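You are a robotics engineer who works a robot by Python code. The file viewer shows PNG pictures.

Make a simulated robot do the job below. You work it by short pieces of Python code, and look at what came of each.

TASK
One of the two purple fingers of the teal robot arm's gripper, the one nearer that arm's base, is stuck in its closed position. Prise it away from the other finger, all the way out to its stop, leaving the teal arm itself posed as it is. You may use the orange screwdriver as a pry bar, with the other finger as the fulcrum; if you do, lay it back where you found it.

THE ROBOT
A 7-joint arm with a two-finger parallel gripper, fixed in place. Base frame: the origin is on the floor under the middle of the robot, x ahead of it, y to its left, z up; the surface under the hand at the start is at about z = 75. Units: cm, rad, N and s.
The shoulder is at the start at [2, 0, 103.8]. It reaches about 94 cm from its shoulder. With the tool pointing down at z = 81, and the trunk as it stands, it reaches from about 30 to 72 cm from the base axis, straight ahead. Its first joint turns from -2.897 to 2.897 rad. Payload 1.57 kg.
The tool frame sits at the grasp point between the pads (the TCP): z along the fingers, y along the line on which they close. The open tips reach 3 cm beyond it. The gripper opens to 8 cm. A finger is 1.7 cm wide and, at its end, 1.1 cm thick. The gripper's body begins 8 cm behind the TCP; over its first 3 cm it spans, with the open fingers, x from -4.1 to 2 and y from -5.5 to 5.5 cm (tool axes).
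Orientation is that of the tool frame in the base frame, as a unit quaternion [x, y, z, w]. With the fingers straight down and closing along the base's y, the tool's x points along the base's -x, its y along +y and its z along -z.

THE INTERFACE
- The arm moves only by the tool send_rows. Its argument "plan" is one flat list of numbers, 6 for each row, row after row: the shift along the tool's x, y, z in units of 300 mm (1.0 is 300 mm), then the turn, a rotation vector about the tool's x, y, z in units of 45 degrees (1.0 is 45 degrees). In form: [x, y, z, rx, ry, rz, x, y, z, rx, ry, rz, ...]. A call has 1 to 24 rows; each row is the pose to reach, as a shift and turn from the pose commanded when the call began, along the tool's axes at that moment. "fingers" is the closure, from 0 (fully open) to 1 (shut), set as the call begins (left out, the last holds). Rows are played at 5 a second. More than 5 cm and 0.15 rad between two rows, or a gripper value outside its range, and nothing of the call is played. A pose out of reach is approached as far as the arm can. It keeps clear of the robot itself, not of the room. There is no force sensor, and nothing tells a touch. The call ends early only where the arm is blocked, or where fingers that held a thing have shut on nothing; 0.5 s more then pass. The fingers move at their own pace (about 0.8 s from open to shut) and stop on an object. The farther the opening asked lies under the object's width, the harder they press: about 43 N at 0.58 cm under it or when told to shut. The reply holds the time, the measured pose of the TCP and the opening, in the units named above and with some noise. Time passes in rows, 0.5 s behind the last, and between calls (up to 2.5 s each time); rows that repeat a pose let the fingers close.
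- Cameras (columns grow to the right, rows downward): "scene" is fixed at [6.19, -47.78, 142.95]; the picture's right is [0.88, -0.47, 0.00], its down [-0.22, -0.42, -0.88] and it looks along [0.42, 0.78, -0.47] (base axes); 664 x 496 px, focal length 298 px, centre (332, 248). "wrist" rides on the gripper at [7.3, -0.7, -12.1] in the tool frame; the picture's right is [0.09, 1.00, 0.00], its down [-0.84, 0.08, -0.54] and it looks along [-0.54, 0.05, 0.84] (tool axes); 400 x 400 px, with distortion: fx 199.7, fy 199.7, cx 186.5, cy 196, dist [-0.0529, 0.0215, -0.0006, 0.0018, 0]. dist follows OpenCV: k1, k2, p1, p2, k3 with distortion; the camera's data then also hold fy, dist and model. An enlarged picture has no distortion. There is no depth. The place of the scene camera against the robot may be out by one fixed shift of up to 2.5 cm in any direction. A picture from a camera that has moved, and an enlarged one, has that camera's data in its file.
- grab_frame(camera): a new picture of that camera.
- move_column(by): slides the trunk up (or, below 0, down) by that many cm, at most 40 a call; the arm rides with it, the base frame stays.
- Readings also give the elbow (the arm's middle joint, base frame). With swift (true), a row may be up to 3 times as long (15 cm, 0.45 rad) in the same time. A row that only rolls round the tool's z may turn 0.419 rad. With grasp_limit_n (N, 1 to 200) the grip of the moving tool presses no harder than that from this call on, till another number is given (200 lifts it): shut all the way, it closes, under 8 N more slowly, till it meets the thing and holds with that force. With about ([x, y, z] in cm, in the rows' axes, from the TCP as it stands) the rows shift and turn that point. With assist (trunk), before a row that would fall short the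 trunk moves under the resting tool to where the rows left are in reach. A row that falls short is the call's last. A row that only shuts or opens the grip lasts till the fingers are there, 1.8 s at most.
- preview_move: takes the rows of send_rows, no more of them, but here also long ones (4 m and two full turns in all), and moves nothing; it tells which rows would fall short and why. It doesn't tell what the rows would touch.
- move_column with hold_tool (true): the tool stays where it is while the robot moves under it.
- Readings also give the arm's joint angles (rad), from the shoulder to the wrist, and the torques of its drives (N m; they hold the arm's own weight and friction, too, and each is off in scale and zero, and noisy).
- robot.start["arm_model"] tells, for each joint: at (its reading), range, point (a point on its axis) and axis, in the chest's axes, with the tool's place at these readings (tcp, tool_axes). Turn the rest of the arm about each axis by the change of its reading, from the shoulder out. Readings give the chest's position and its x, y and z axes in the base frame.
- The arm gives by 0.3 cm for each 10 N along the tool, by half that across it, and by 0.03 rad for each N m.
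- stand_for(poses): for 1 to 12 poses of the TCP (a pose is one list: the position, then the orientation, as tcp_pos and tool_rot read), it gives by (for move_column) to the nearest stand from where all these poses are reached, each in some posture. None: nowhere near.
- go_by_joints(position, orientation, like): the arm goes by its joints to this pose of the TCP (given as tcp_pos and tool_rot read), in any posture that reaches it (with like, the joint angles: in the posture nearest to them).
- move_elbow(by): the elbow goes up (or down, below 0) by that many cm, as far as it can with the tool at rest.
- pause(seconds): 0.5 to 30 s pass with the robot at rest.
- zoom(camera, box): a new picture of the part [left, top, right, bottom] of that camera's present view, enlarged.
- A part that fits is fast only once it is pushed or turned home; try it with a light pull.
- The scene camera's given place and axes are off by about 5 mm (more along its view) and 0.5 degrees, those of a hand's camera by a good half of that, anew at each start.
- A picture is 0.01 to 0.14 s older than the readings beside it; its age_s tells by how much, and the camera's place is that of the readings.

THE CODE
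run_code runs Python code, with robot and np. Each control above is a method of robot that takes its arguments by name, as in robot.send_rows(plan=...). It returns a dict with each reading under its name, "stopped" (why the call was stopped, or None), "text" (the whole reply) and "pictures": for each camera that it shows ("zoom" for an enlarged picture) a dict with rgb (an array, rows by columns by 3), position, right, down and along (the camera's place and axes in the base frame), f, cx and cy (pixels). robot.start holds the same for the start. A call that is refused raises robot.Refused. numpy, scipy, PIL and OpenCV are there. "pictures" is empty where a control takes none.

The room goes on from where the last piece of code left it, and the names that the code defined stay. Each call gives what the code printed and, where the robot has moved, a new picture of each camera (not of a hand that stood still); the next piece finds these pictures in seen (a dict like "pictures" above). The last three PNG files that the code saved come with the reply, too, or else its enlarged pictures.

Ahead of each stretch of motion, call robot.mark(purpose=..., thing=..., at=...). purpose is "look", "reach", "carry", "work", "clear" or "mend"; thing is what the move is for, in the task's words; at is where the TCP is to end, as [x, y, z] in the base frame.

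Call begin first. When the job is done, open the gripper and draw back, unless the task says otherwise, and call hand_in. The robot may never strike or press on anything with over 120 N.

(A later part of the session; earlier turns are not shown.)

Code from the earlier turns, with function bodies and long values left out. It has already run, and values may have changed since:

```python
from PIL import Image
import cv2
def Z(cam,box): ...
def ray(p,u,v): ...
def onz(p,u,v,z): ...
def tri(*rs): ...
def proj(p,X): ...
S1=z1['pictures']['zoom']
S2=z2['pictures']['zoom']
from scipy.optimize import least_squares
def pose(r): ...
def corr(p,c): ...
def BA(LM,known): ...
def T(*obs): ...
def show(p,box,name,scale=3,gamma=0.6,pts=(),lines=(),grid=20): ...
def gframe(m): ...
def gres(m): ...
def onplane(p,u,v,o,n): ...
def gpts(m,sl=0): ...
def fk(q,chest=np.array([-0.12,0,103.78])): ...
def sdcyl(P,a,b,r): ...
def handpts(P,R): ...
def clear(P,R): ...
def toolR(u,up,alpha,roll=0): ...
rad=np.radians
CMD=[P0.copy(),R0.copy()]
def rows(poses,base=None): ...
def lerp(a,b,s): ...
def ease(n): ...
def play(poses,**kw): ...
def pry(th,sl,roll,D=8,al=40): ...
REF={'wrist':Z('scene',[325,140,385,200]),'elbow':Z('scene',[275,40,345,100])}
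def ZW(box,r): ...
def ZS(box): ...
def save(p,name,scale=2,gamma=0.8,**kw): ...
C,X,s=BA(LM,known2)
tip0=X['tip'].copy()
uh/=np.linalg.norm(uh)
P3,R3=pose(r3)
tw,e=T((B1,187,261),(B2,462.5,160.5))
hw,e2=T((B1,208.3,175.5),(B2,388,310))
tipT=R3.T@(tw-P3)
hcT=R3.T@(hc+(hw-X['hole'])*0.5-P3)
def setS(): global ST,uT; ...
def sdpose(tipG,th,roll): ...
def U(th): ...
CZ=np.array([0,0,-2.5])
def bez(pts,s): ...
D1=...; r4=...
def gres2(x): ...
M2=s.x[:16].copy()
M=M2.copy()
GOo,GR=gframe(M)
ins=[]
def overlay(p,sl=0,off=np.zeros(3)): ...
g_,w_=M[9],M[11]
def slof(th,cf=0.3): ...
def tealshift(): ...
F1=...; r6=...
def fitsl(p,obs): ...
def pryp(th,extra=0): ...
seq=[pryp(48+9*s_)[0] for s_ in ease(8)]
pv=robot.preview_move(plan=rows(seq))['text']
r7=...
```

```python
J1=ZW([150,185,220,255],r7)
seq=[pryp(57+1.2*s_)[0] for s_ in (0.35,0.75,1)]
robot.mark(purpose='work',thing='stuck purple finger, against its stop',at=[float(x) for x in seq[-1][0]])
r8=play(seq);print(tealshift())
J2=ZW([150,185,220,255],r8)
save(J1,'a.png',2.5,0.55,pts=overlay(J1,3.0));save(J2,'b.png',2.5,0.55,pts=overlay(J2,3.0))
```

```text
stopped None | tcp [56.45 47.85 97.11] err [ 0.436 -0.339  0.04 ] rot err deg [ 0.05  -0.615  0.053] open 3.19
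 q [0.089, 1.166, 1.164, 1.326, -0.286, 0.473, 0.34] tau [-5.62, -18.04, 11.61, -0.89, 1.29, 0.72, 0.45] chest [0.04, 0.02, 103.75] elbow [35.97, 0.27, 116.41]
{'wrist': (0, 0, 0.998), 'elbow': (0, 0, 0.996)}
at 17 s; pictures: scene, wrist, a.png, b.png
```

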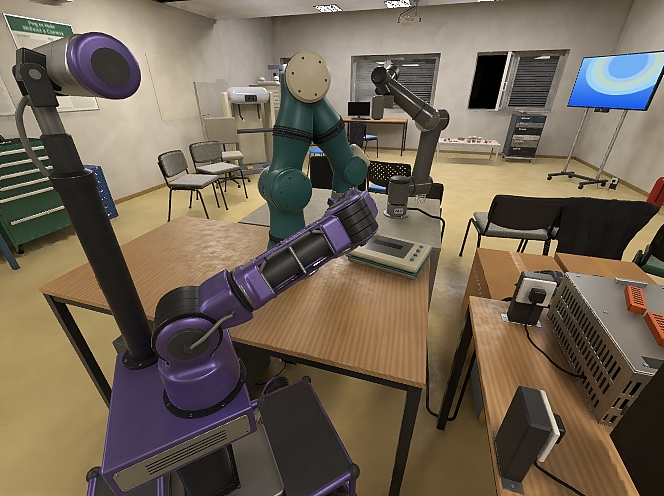

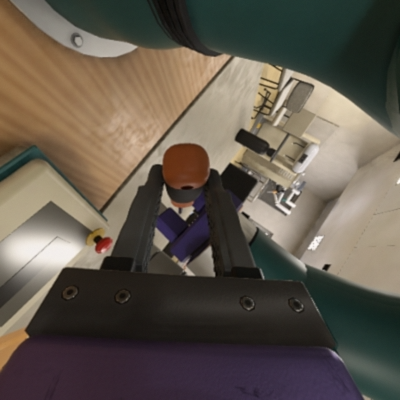

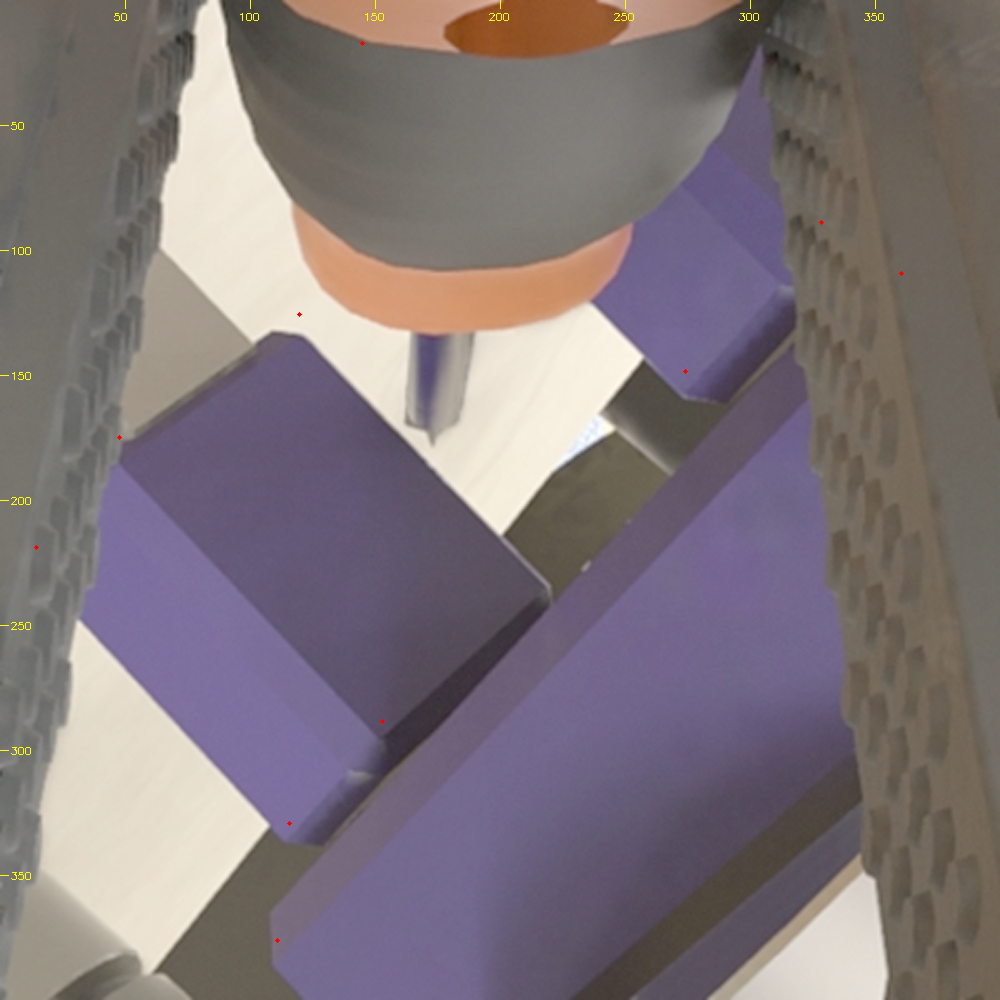

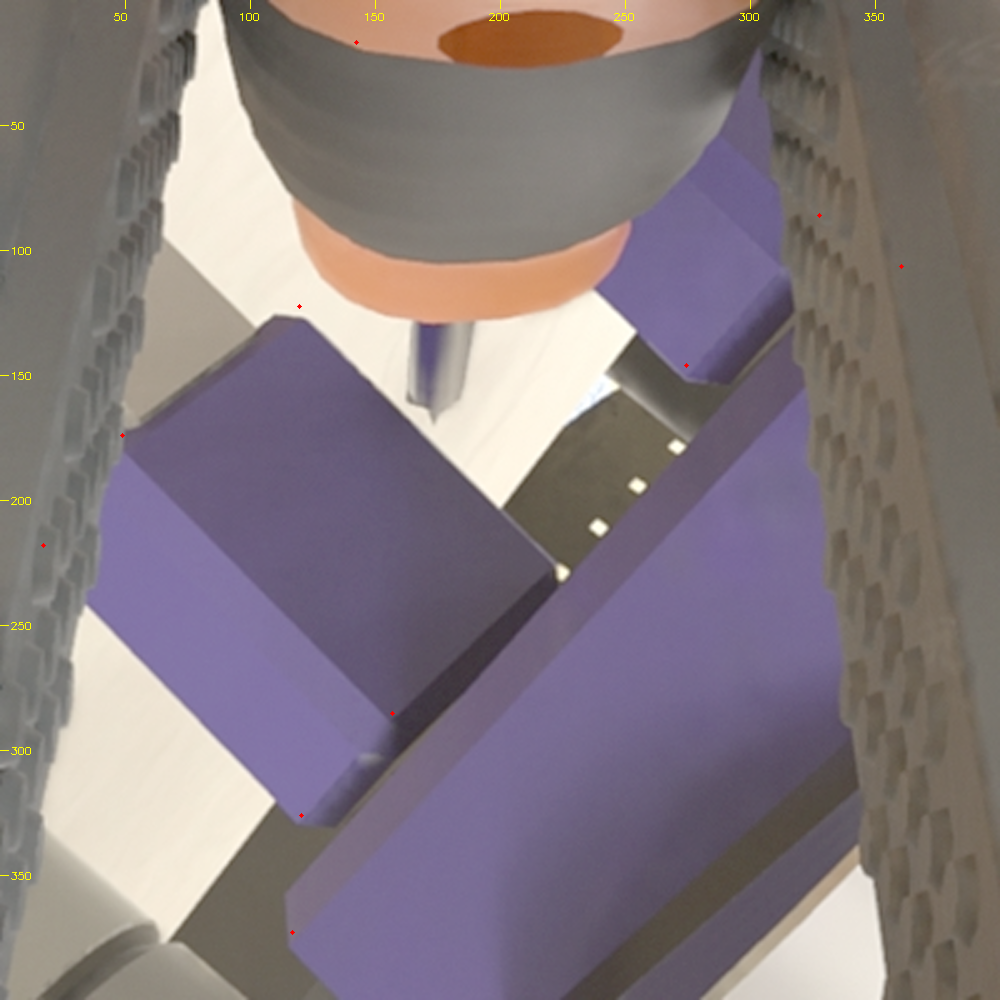

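```python
for p,obs in((J1,[('1_et',686,398),('2_nt',383,738),('2_et',287,840),('2_fb',303,337),('b_eb',272,962)]),(J2,[('1_et',690,379),('2_nt',395,720),('2_et',300,823),('2_fb',306,319),('b_eb',288,944)])):
    print(fitsl(p,[(n,u/2.5,v/2.5) for n,u,v in obs]))
def jac(r):
    P,R,pts,ax=fk(np.array(r['joint angles']));c=P+2.2*R[:,2]
    return np.array([np.cross(a,c-p)/100 for a,p in zip(ax,pts)])
print('dF 57->58.2',np.linalg.lstsq(jac(r8),np.array(r8['joint torques'])-r7['joint torques'],rcond=None)[0])
print('dF 48->57 (incl. gravity change)',np.linalg.lstsq(jac(r7),np.array(r7['joint torques'])-r6['joint torques'],rcond=None)[0])
K1=ZW([185,170,255,240],r8);save(K1,'a.png',2.5,0.5,pts=overlay(K1,3.0))
```

```text
(array([2.955, 0.19 , 8.278]), array([-1.359, -1.192, -0.068,  1.396,  0.894,  1.31 , -1.604, -0.859,
        2.137, -0.654]))
(array([2.984, 0.713, 4.221]), array([-1.169, -1.   , -0.414,  1.47 ,  1.198,  1.068, -1.937, -0.993,
        2.323, -0.545]))
dF 57->58.2 [-1.557  3.42   0.958]
dF 48->57 (incl. gravity change) [-3.946  4.391 -1.741]
at 17 s; pictures: a.png
```

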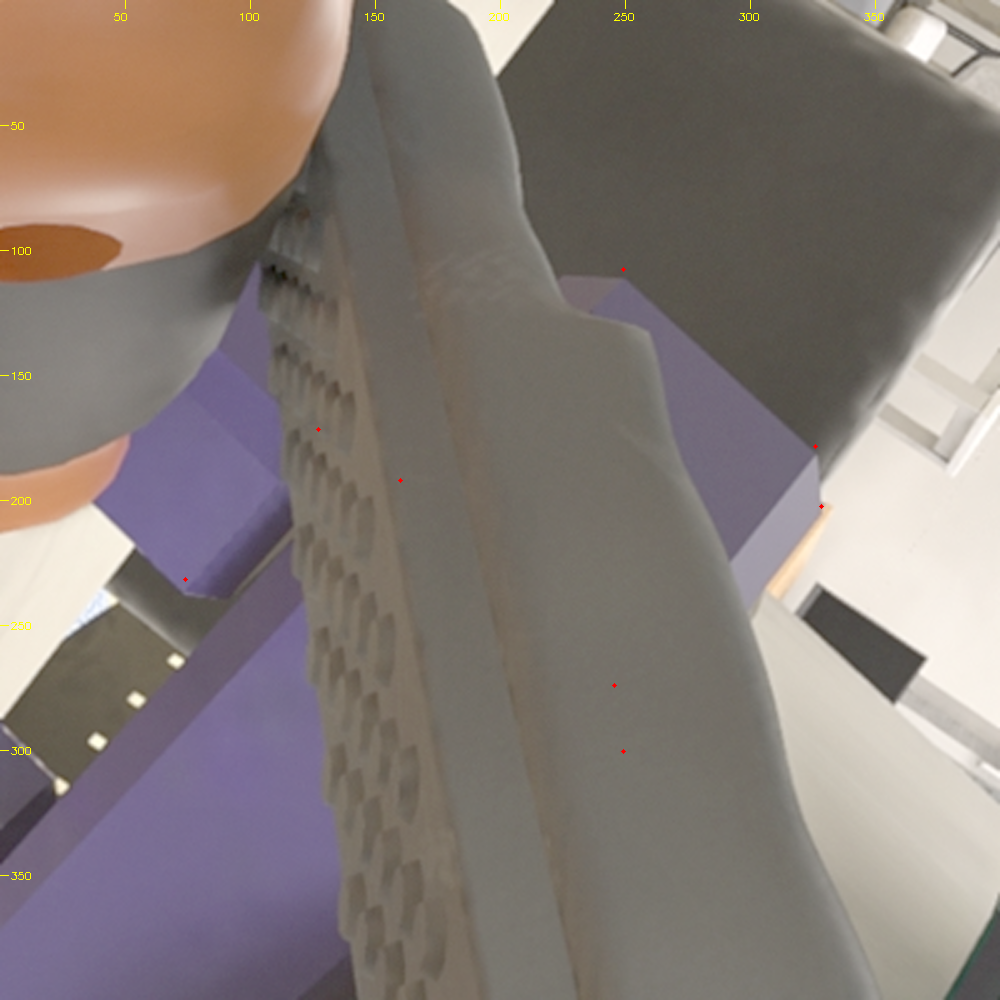

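```python
seq=[pryp(58.2,0.4*s_)[0] for s_ in (0.35,0.75,1)]
robot.mark(purpose='work',thing='stuck purple finger, against its stop',at=[float(x) for x in seq[-1][0]])
r9=play(seq);print(tealshift())
print('dF',np.linalg.lstsq(jac(r9),np.array(r9['joint torques'])-r8['joint torques'],rcond=None)[0])
J3=ZW([150,185,220,255],r9)
save(J3,'a.png',2.5,0.55,pts=overlay(J3,3.0))
def track(a,b,u,v,h=14):
    u=int(round(u));v=int(round(v));t=a['rgb'][v-h:v+h,u-h:u+h];R_=22
    m=cv2.matchTemplate(b['rgb'][v-h-R_:v+h+R_,u-h-R_:u+h+R_],t,cv2.TM_CCOEFF_NORMED);_,q,_,l=cv2.minMaxLoc(m);return l[0]-R_,l[1]-R_,q
ob=[]
for n,u,v in [('1_et',690,379),('2_nt',395,720),('2_et',300,823),('2_fb',306,319),('b_eb',288,944)]:
    d=track(J2,J3,u/2.5,v/2.5);print(n,d);ob.append((n,u/2.5+d[0],v/2.5+d[1]))
print(fitsl(J3,ob))
```

```text
stopped None | tcp [56.25 47.7  97.13] err [ 0.552 -0.253 -0.007] rot err deg [ 0.075 -0.482 -0.665] open 3.17
 q [0.099, 1.155, 1.162, 1.349, -0.283, 0.456, 0.351] tau [-4.86, -18.16, 10.77, 0.47, 1.17, 1.46, 0.28] chest [0.06, 0.04, 103.75] elbow [35.57, 0.06, 117.33]
{'wrist': (0, 0, 0.998), 'elbow': (0, 0, 0.996)}
dF [-3.447 -4.686  0.171]
1_et (-1, -5, 0.7174239754676819)
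2_nt (2, -5, 0.9954800605773926)
2_et (5, -4, 0.9734508991241455)
2_fb (2, -3, 0.9965973496437073)
b_eb (4, -6, 0.9957977533340454)
(array([3.051, 0.214, 3.751]), array([-0.802, -0.668,  0.146,  1.673, -0.041, -0.164, -1.85 , -0.327,
        2.547, -0.513]))
at 18 s; pictures: scene, wrist, a.png
```

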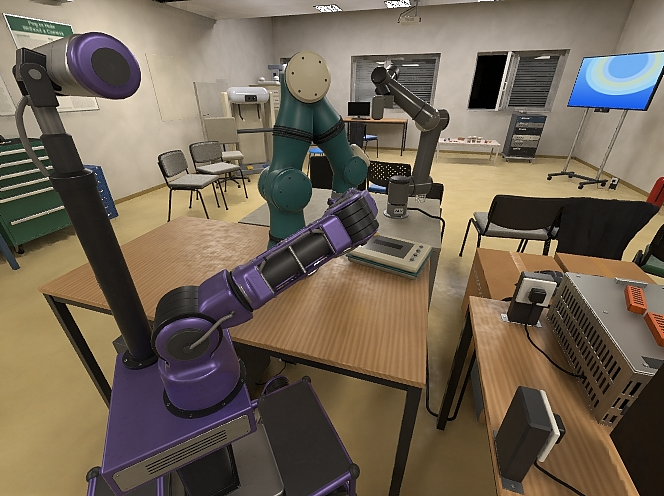

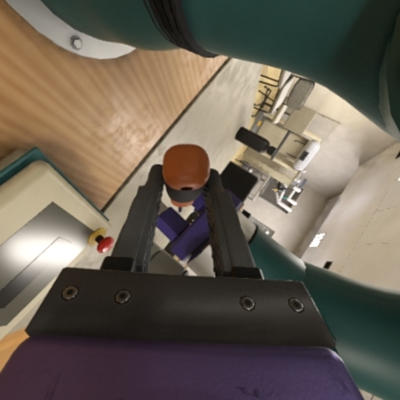

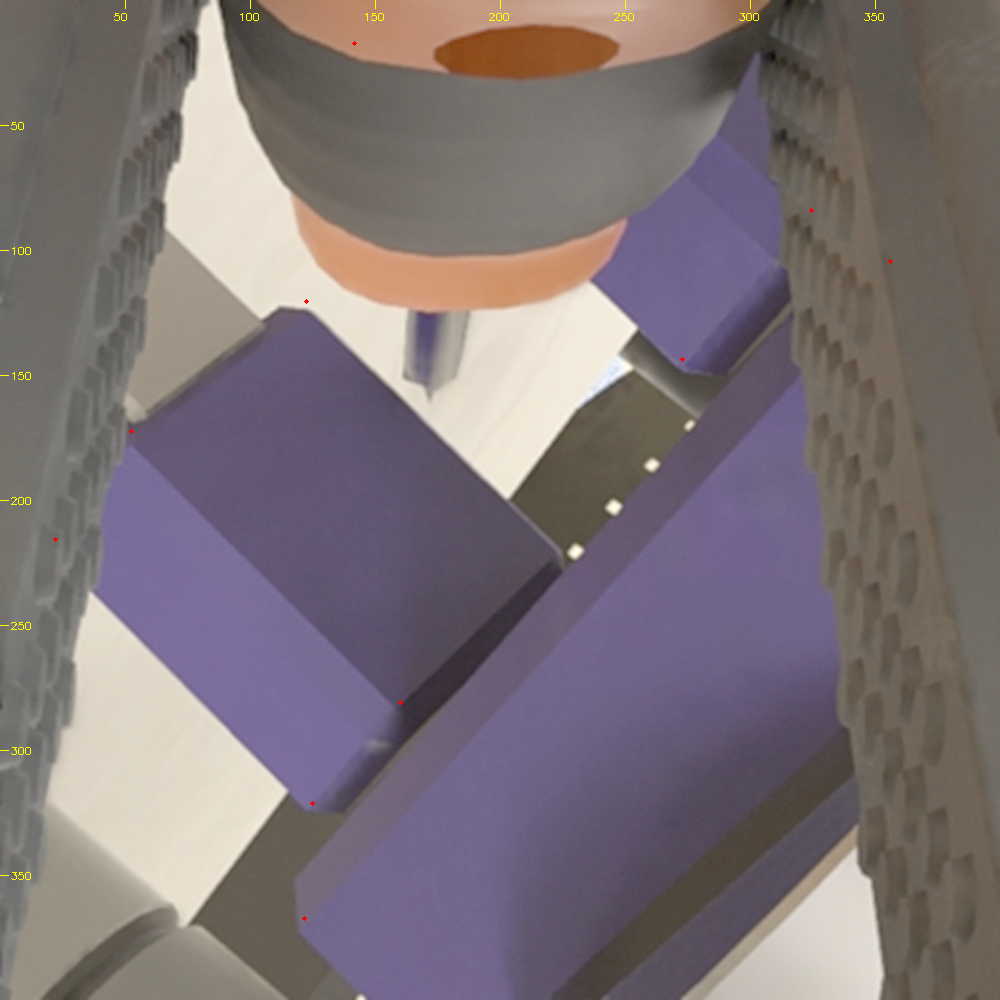

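```python
tipG0=GR.T@(CMD[0]+CMD[1]@tipT-GOo);mid=CZ+[-1.5,0,0]
d0=(tipG0-mid)@U(58.2);off0=tipG0-mid-d0*U(58.2);print(tipG0,d0,off0)
keys=[(57,4.6,48,0),(54.5,4.55,46,0),(51.5,4.3,44,0),(48.5,3.6,41,0),(46.5,2.4,38,0),(45.5,0.9,35,0.2),(45,-0.7,32,0.7),(45,-2.2,29,1.4),(45,-3.4,26,2.1),(45,-4.2,24,2.7),(45,-4.5,23,3.0)]
seq=[]
for i,(th,d,ro,db) in enumerate(keys):
    tg=mid+d*U(th)+off0*max(0,1-(i+1)/2)+[0,-db,0];seq.append(sdpose(tg,th,ro))
    n=np.array([-np.cos(rad(th)),np.sin(rad(th)),0])
    print(th,tg,seq[-1][0],clear(*seq[-1]),round((np.array([-g_/2-3,-w_/2,0])-tg)@n-0.3,2),round(-(np.array([g_/2,w_/2,0])-tg)@n-0.3,2))
pv=robot.preview_move(plan=rows(seq))['text'];print(pv)
```

```text
[ 2.286  2.457 -2.5  ] 4.5129447857122695 [-0.049  0.079  0.   ]
57 [ 2.333  2.545 -2.5  ] [55.978 47.774 97.11 ] ('shoulder', (np.float64(4.0), 10)) -0.11 -0.01
54.5 [ 2.204  2.642 -2.5  ] [56.361 47.314 97.09 ] ('shoulder', (np.float64(4.6), 10)) 0.1 0.1
51.5 [ 1.865  2.677 -2.5  ] [56.679 46.689 97.085] ('shoulder', (np.float64(5.3), 10)) 0.28 0.28
48.5 [ 1.196  2.385 -2.5  ] [56.714 45.766 97.161] ('shoulder', (np.float64(5.9), 10)) 0.47 0.47
46.5 [ 0.241  1.652 -2.5  ] [56.28  44.611 97.33 ] ('shoulder', (np.float64(6.5), 10)) 0.59 0.59
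45.5 [-0.858  0.431 -2.5  ] [55.5   43.167 97.569] ('shoulder', (np.float64(7.2), 10)) 0.79 0.51
45 [-1.995 -1.195 -2.5  ] [54.588 41.418 97.834] ('shoulder', (np.float64(8.4), 10)) 1.17 0.18
45 [-3.056 -2.956 -2.5  ] [53.634 39.639 98.104] ('shoulder', (np.float64(8.8), 4)) 1.67 -0.31
45 [-3.904 -4.504 -2.5  ] [52.868 38.088 98.327] ('shoulder', (np.float64(9.4), 4)) 2.16 -0.81
45 [-4.47 -5.67 -2.5 ] [52.366 36.923 98.474] ('shoulder', (np.float64(10.0), 4)) 2.59 -1.23
45 [-4.682 -6.182 -2.5  ] [52.178 36.416 98.533] ('shoulder', (np.float64(10.4), 4)) 2.8 -1.44
every row is in reach
at 18 s; pictures: scene, wrist
```

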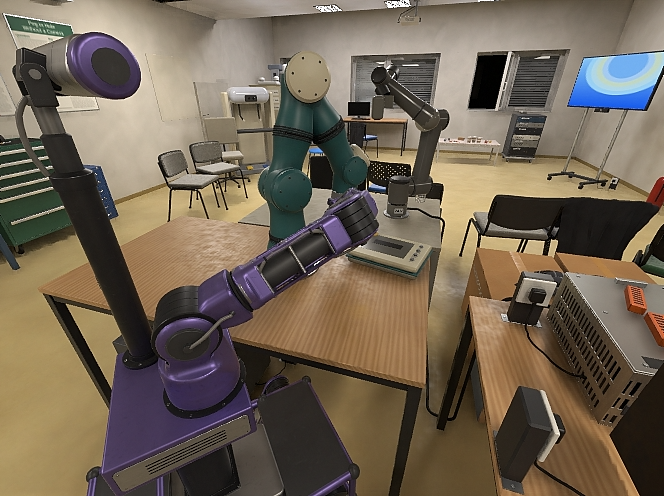

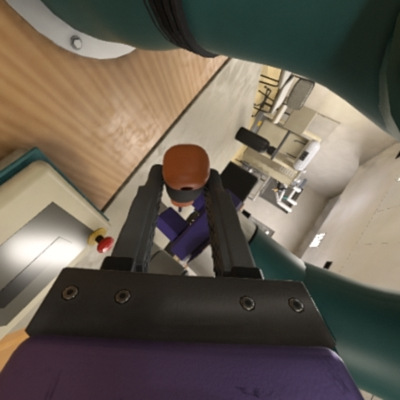

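```python
robot.mark(purpose='clear',thing='orange screwdriver, out of the purple fingers',at=[float(x) for x in seq[-1][0]])
r10=play(seq);print(tealshift())
L1=ZW([140,170,230,260],r10);L2=ZS([300,160,390,240])
P10,R10=pose(r10)
save(L1,'a.png',2.5,0.55,pts=overlay(L1,3.0)+[proj(corr(L1,C),P10+R10@tipT)]);save(L2,'b.png',1.3)
```

```text
stopped None | tcp [52.32 36.4  98.6 ] err [ 0.142 -0.016  0.067] rot err deg [-0.133  0.224 -0.16 ] open 3.16
 q [0.332, 0.956, 1.218, 1.59, -0.431, 0.656, 0.113] tau [-0.47, -14.61, 8.44, -5.31, 0.35, -0.5, 0.12] chest [0.0, 0.02, 103.79] elbow [31.64, -6.61, 123.5]
{'wrist': (0, 0, 0.998), 'elbow': (0, 0, 0.995)}
at 21 s; pictures: scene, wrist, a.png, b.png
```

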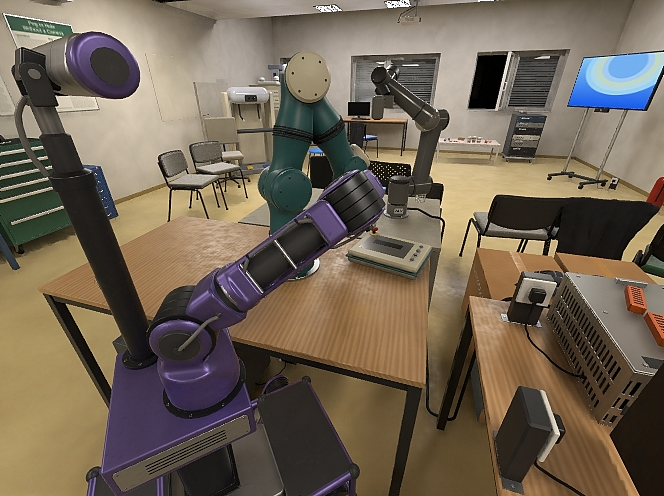

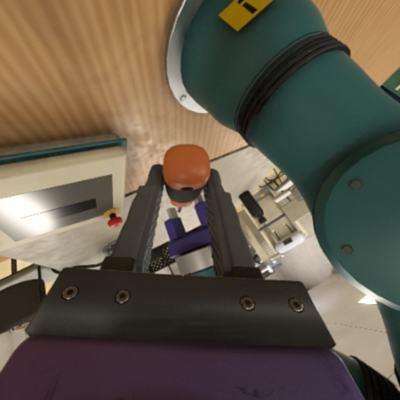

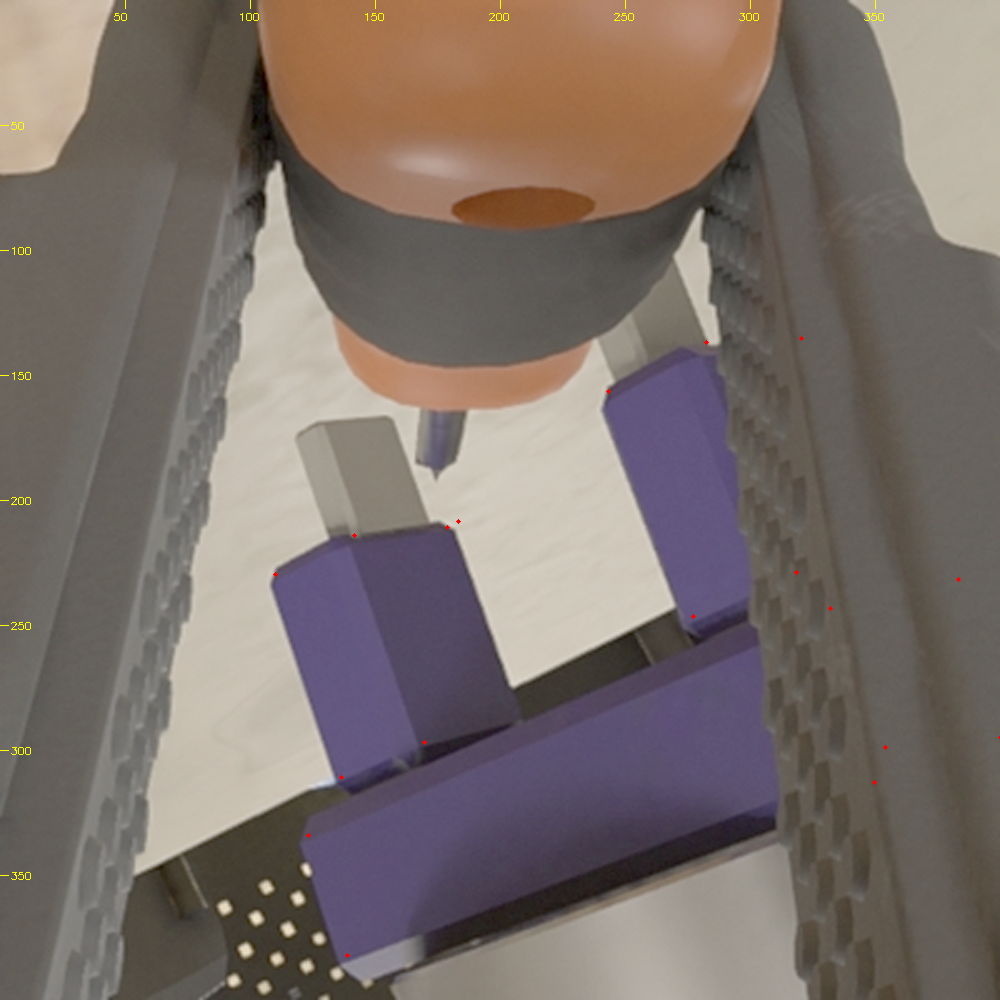

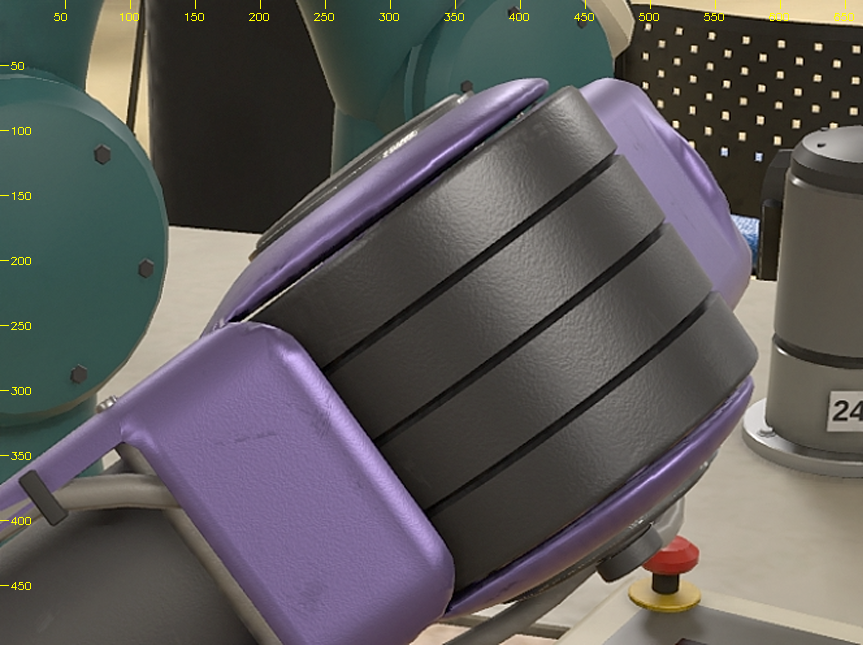

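```python
print(fitsl(L1,[(n,u/2.5,v/2.5) for n,u,v in [('1_et',690,630),('1_eb',606,402),('2_nt',423,750),('2_et',338,784),('2_eb',273,582),('2_nb',353,543),('b_eb',303,845)]]))
def tray(p,r,u,v):
    P,R=pose(r);o,d=ray(corr(p,C),u,v);return R.T@(o-P),R.T@d
oc,dt0=tray(D1,r4,199,214);_,dt1=tray(L1,r10,174.4,192)
_,dh0=tray(D1,r4,236.5,70.6);_,dh1=tray(L1,r10,209.5,83)
tipT=tipT+(dt1-dt0)*np.linalg.norm(tipT-oc);dh=(dh1-dh0)*np.linalg.norm(R3.T@(hw-P3)-oc);dh[1]=0;hcT=hcT+dh
setS();print(tipT,hcT,np.degrees(np.arcsin(uT[2])))
hT=np.array([41.07,12.71,76.62-0.11]);tT=np.array([tip0[0],tip0[1],tw[2]])
u=(tT-hT)/np.linalg.norm(tT-hT);y=np.cross([0,0,1],u);y/=np.linalg.norm(y)
Rp=np.c_[u,y,np.cross(u,y)]@ST.T;Pp=hT-Rp@hcT
print(Pp,'lowest finger corner',min((Pp+Rp@[x,yy,3])[2] for x in(-.85,.85) for yy in(-2.7,2.7)))
a=(CMD[0].copy(),CMD[1].copy());Pab=Pp+[0,0,1.2]
ctrl=[a[0],a[0]+[-3,-8,-1],Pab+[0,0,10],Pab]
path=[(bez(ctrl,s),lerp(a,(Pp,Rp),np.clip(s/0.85,0,1))[1]) for s in ease(14)[:-1]]+[(Pp+[0,0,z],Rp) for z in(0.8,0.3,0.05,0)]
print(max(np.linalg.norm(p[0]-q[0]) for p,q in zip(path,path[1:])),min(clear(*p)[1][0] for p in path),[round((p[0]+p[1]@tipT)[2],1) for p in path])
pv=robot.preview_move(plan=rows(path))['text'];print(pv)
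if 'every row' in pv:
    robot.mark(purpose='carry',thing='orange screwdriver',at=[float(x) for x in Pp])
    r11=play(path)
    N1=ZW([110,120,260,270],r11);N2=ZS([270,260,390,355])
    save(N1,'a.png');save(N2,'b.png',1.5)
```

```text
(array([ 2.965, -0.736,  3.697]), array([-0.251, -1.422, -0.719, -0.537, -0.413,  0.4  ,  0.445,  1.012,
       -0.056,  0.491, -0.338,  0.517,  1.331, -0.461]))
[-12.102   0.047  13.703] [ 1.83  -0.014  0.742] 42.93047567862567
[41.72  13.369 78.255] lowest finger corner 75.41030382953431
4.0129882070247165 10.6 [np.float64(93.6), np.float64(93.5), np.float64(93.2), np.float64(92.6), np.float64(91.6), np.float64(90.3), np.float64(88.6), np.float64(86.5), np.float64(84.4), np.float64(82.3), np.float64(80.2), np.float64(78.4), np.float64(77.2), np.float64(76.3), np.float64(75.8), np.float64(75.6), np.float64(75.5)]
every row is in reach
stopped None | tcp [41.81 13.19 78.22] err [ 0.09  -0.179 -0.035] rot err deg [0.273 0.039 0.115] open 3.16
 q [0.279, 0.698, 0.398, 2.454, -0.487, -0.527, -0.319] tau [-0.52, -11.62, 2.46, -1.9, -0.1, -0.57, 0.18] chest [0.01, 0.02, 103.79] elbow [27.16, -5.96, 129.07]
at 24 s; pictures: scene, wrist, a.png, b.png
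```

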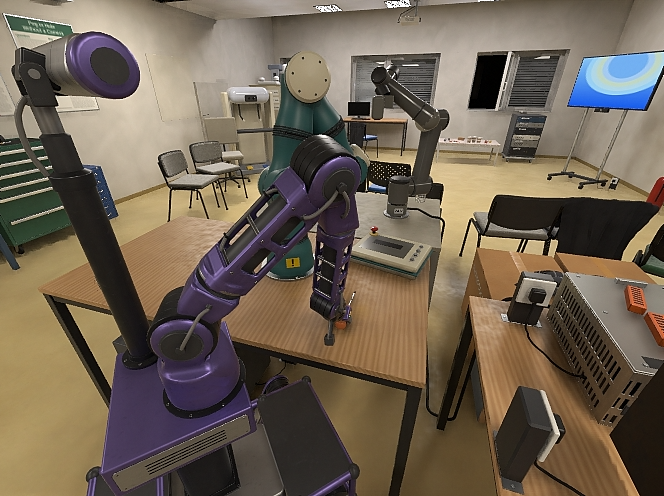

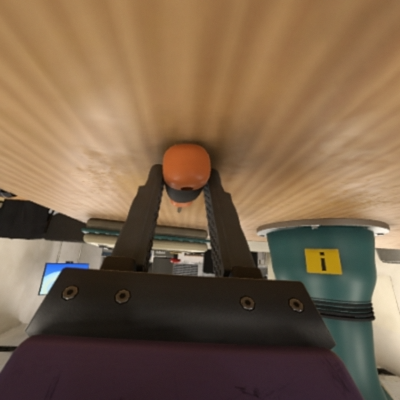

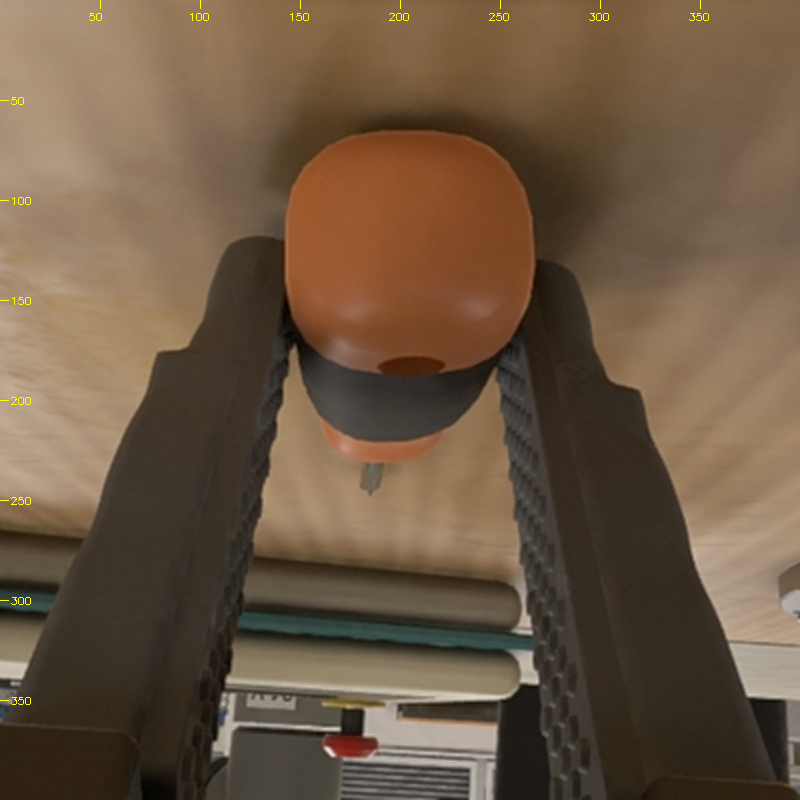

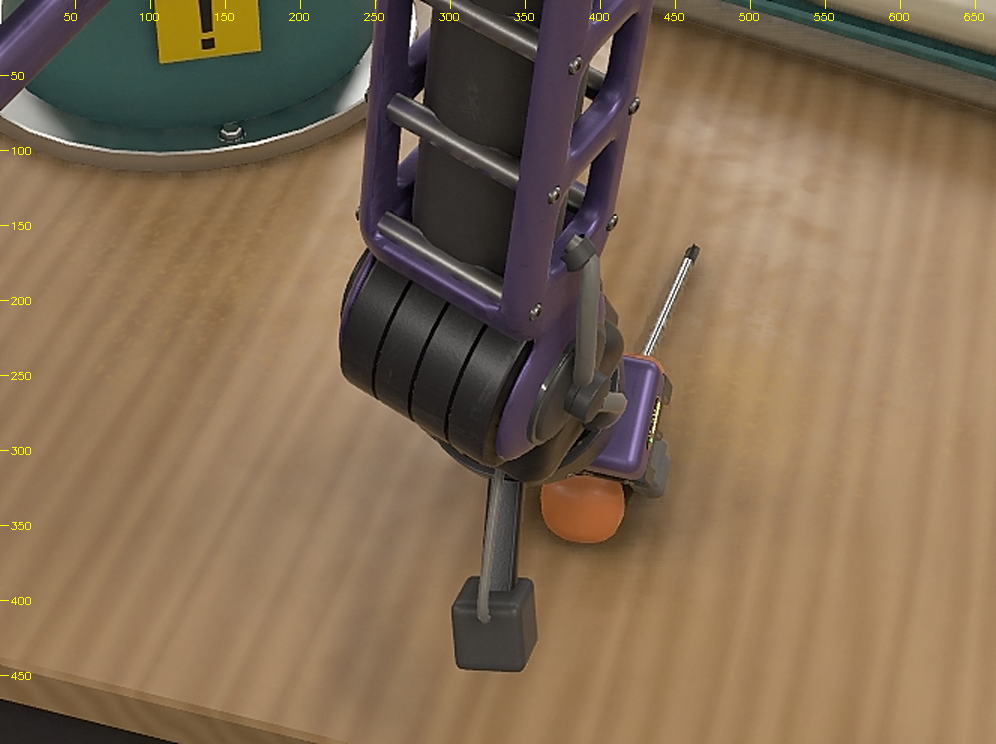

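```python
end=(Pp+[0,0,20],toolR(uh,np.array([0,0,1.]),rad(33)))
up=[lerp((Pp,Rp),end,s) for s in ease(8)]
pv=robot.preview_move(plan=rows(up))['text'];print(pv)
robot.mark(purpose='clear',thing='orange screwdriver',at=[float(x) for x in end[0]])
r12=play([(Pp,Rp)]*3+up,fingers=0.0)
O1=ZW([130,165,250,285],r12);O2=ZS([300,270,390,340]);O3=ZS([300,160,390,240])
print(tealshift())
save(O1,'a.png',2.5,0.6,pts=overlay(O1,3.0))
Image.fromarray(np.hstack([S2['rgb'],O2['rgb']])).save('b.png');Image.fromarray(np.hstack([S1['rgb'],O3['rgb']])).save('c.png')
```

```text
every row is in reach
stopped None | tcp [41.76 13.16 98.32] err [ 0.04  -0.209  0.065] rot err deg [-0.085  0.172  0.052] open 7.98
 q [1.267, 0.531, 1.655, 2.346, -0.723, 0.384, 0.091] tau [-0.56, -4.29, 4.22, -5.7, -0.06, -0.57, 0.11] chest [-0.01, 0.03, 103.74] elbow [10.81, -16.01, 134.92]
{'wrist': (0, 0, 0.998), 'elbow': (0, 0, 0.995)}
at 27 s; pictures: scene, wrist, a.png, b.png, c.png
```

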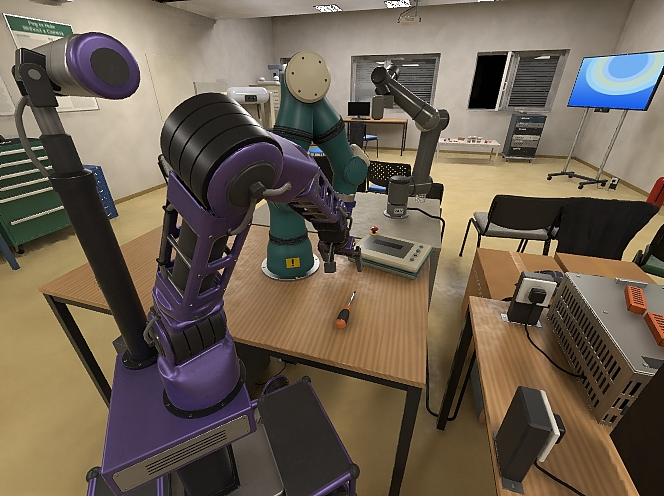

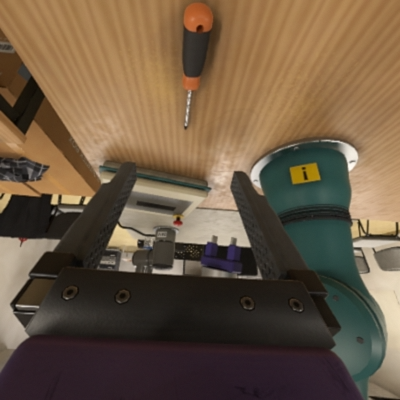

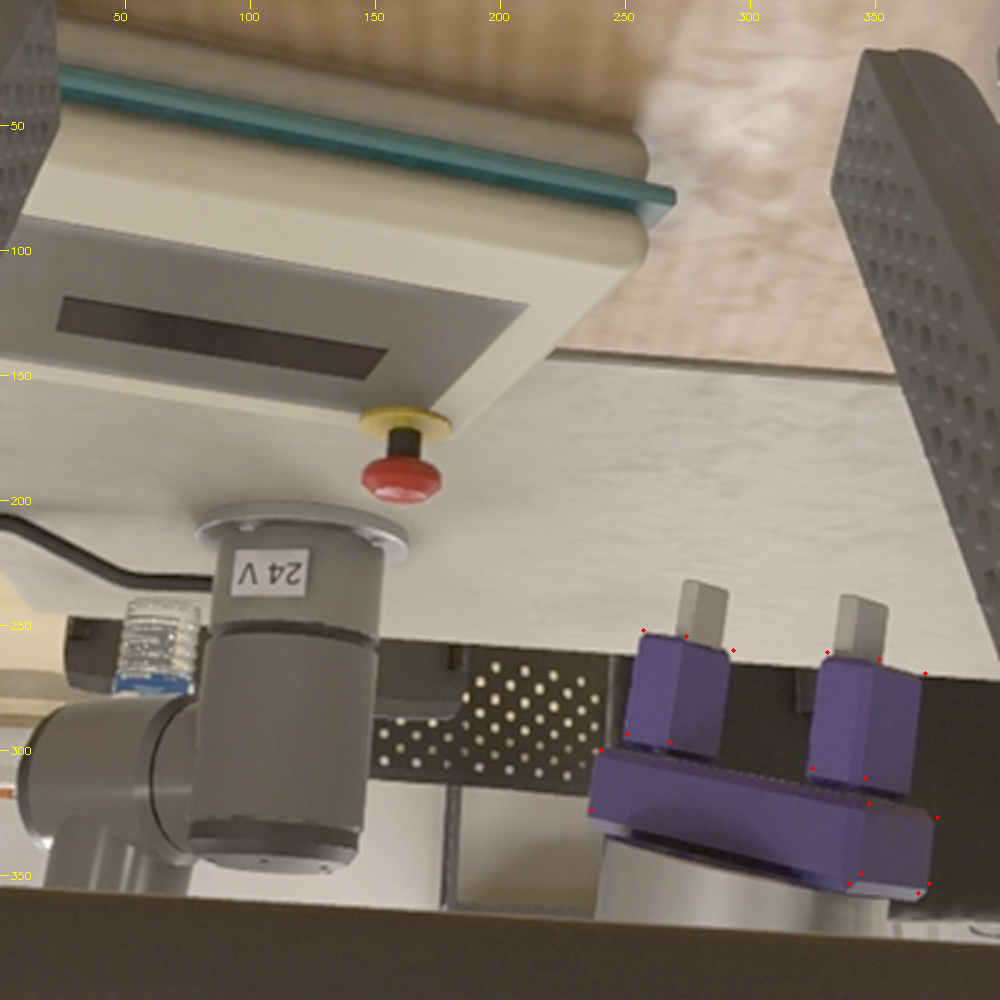

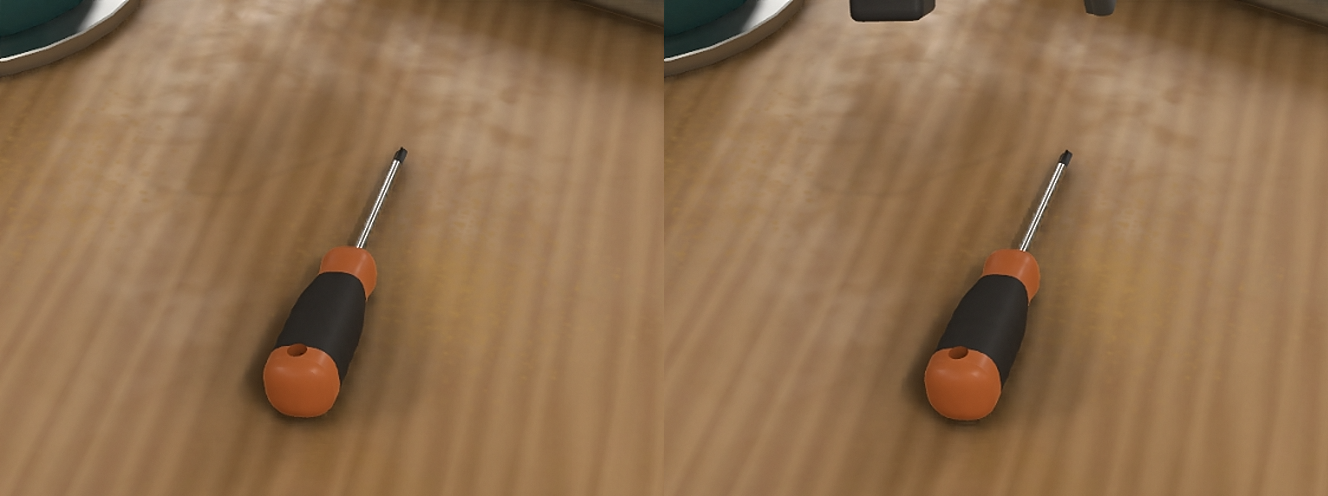

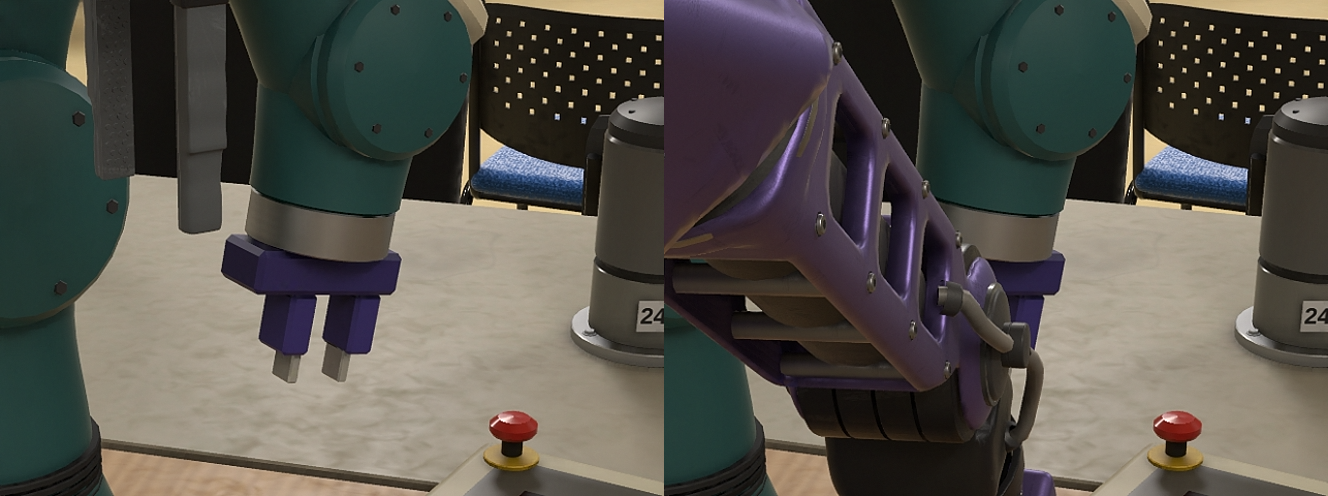

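Request:
hand_in()

```text
Handed in.
```

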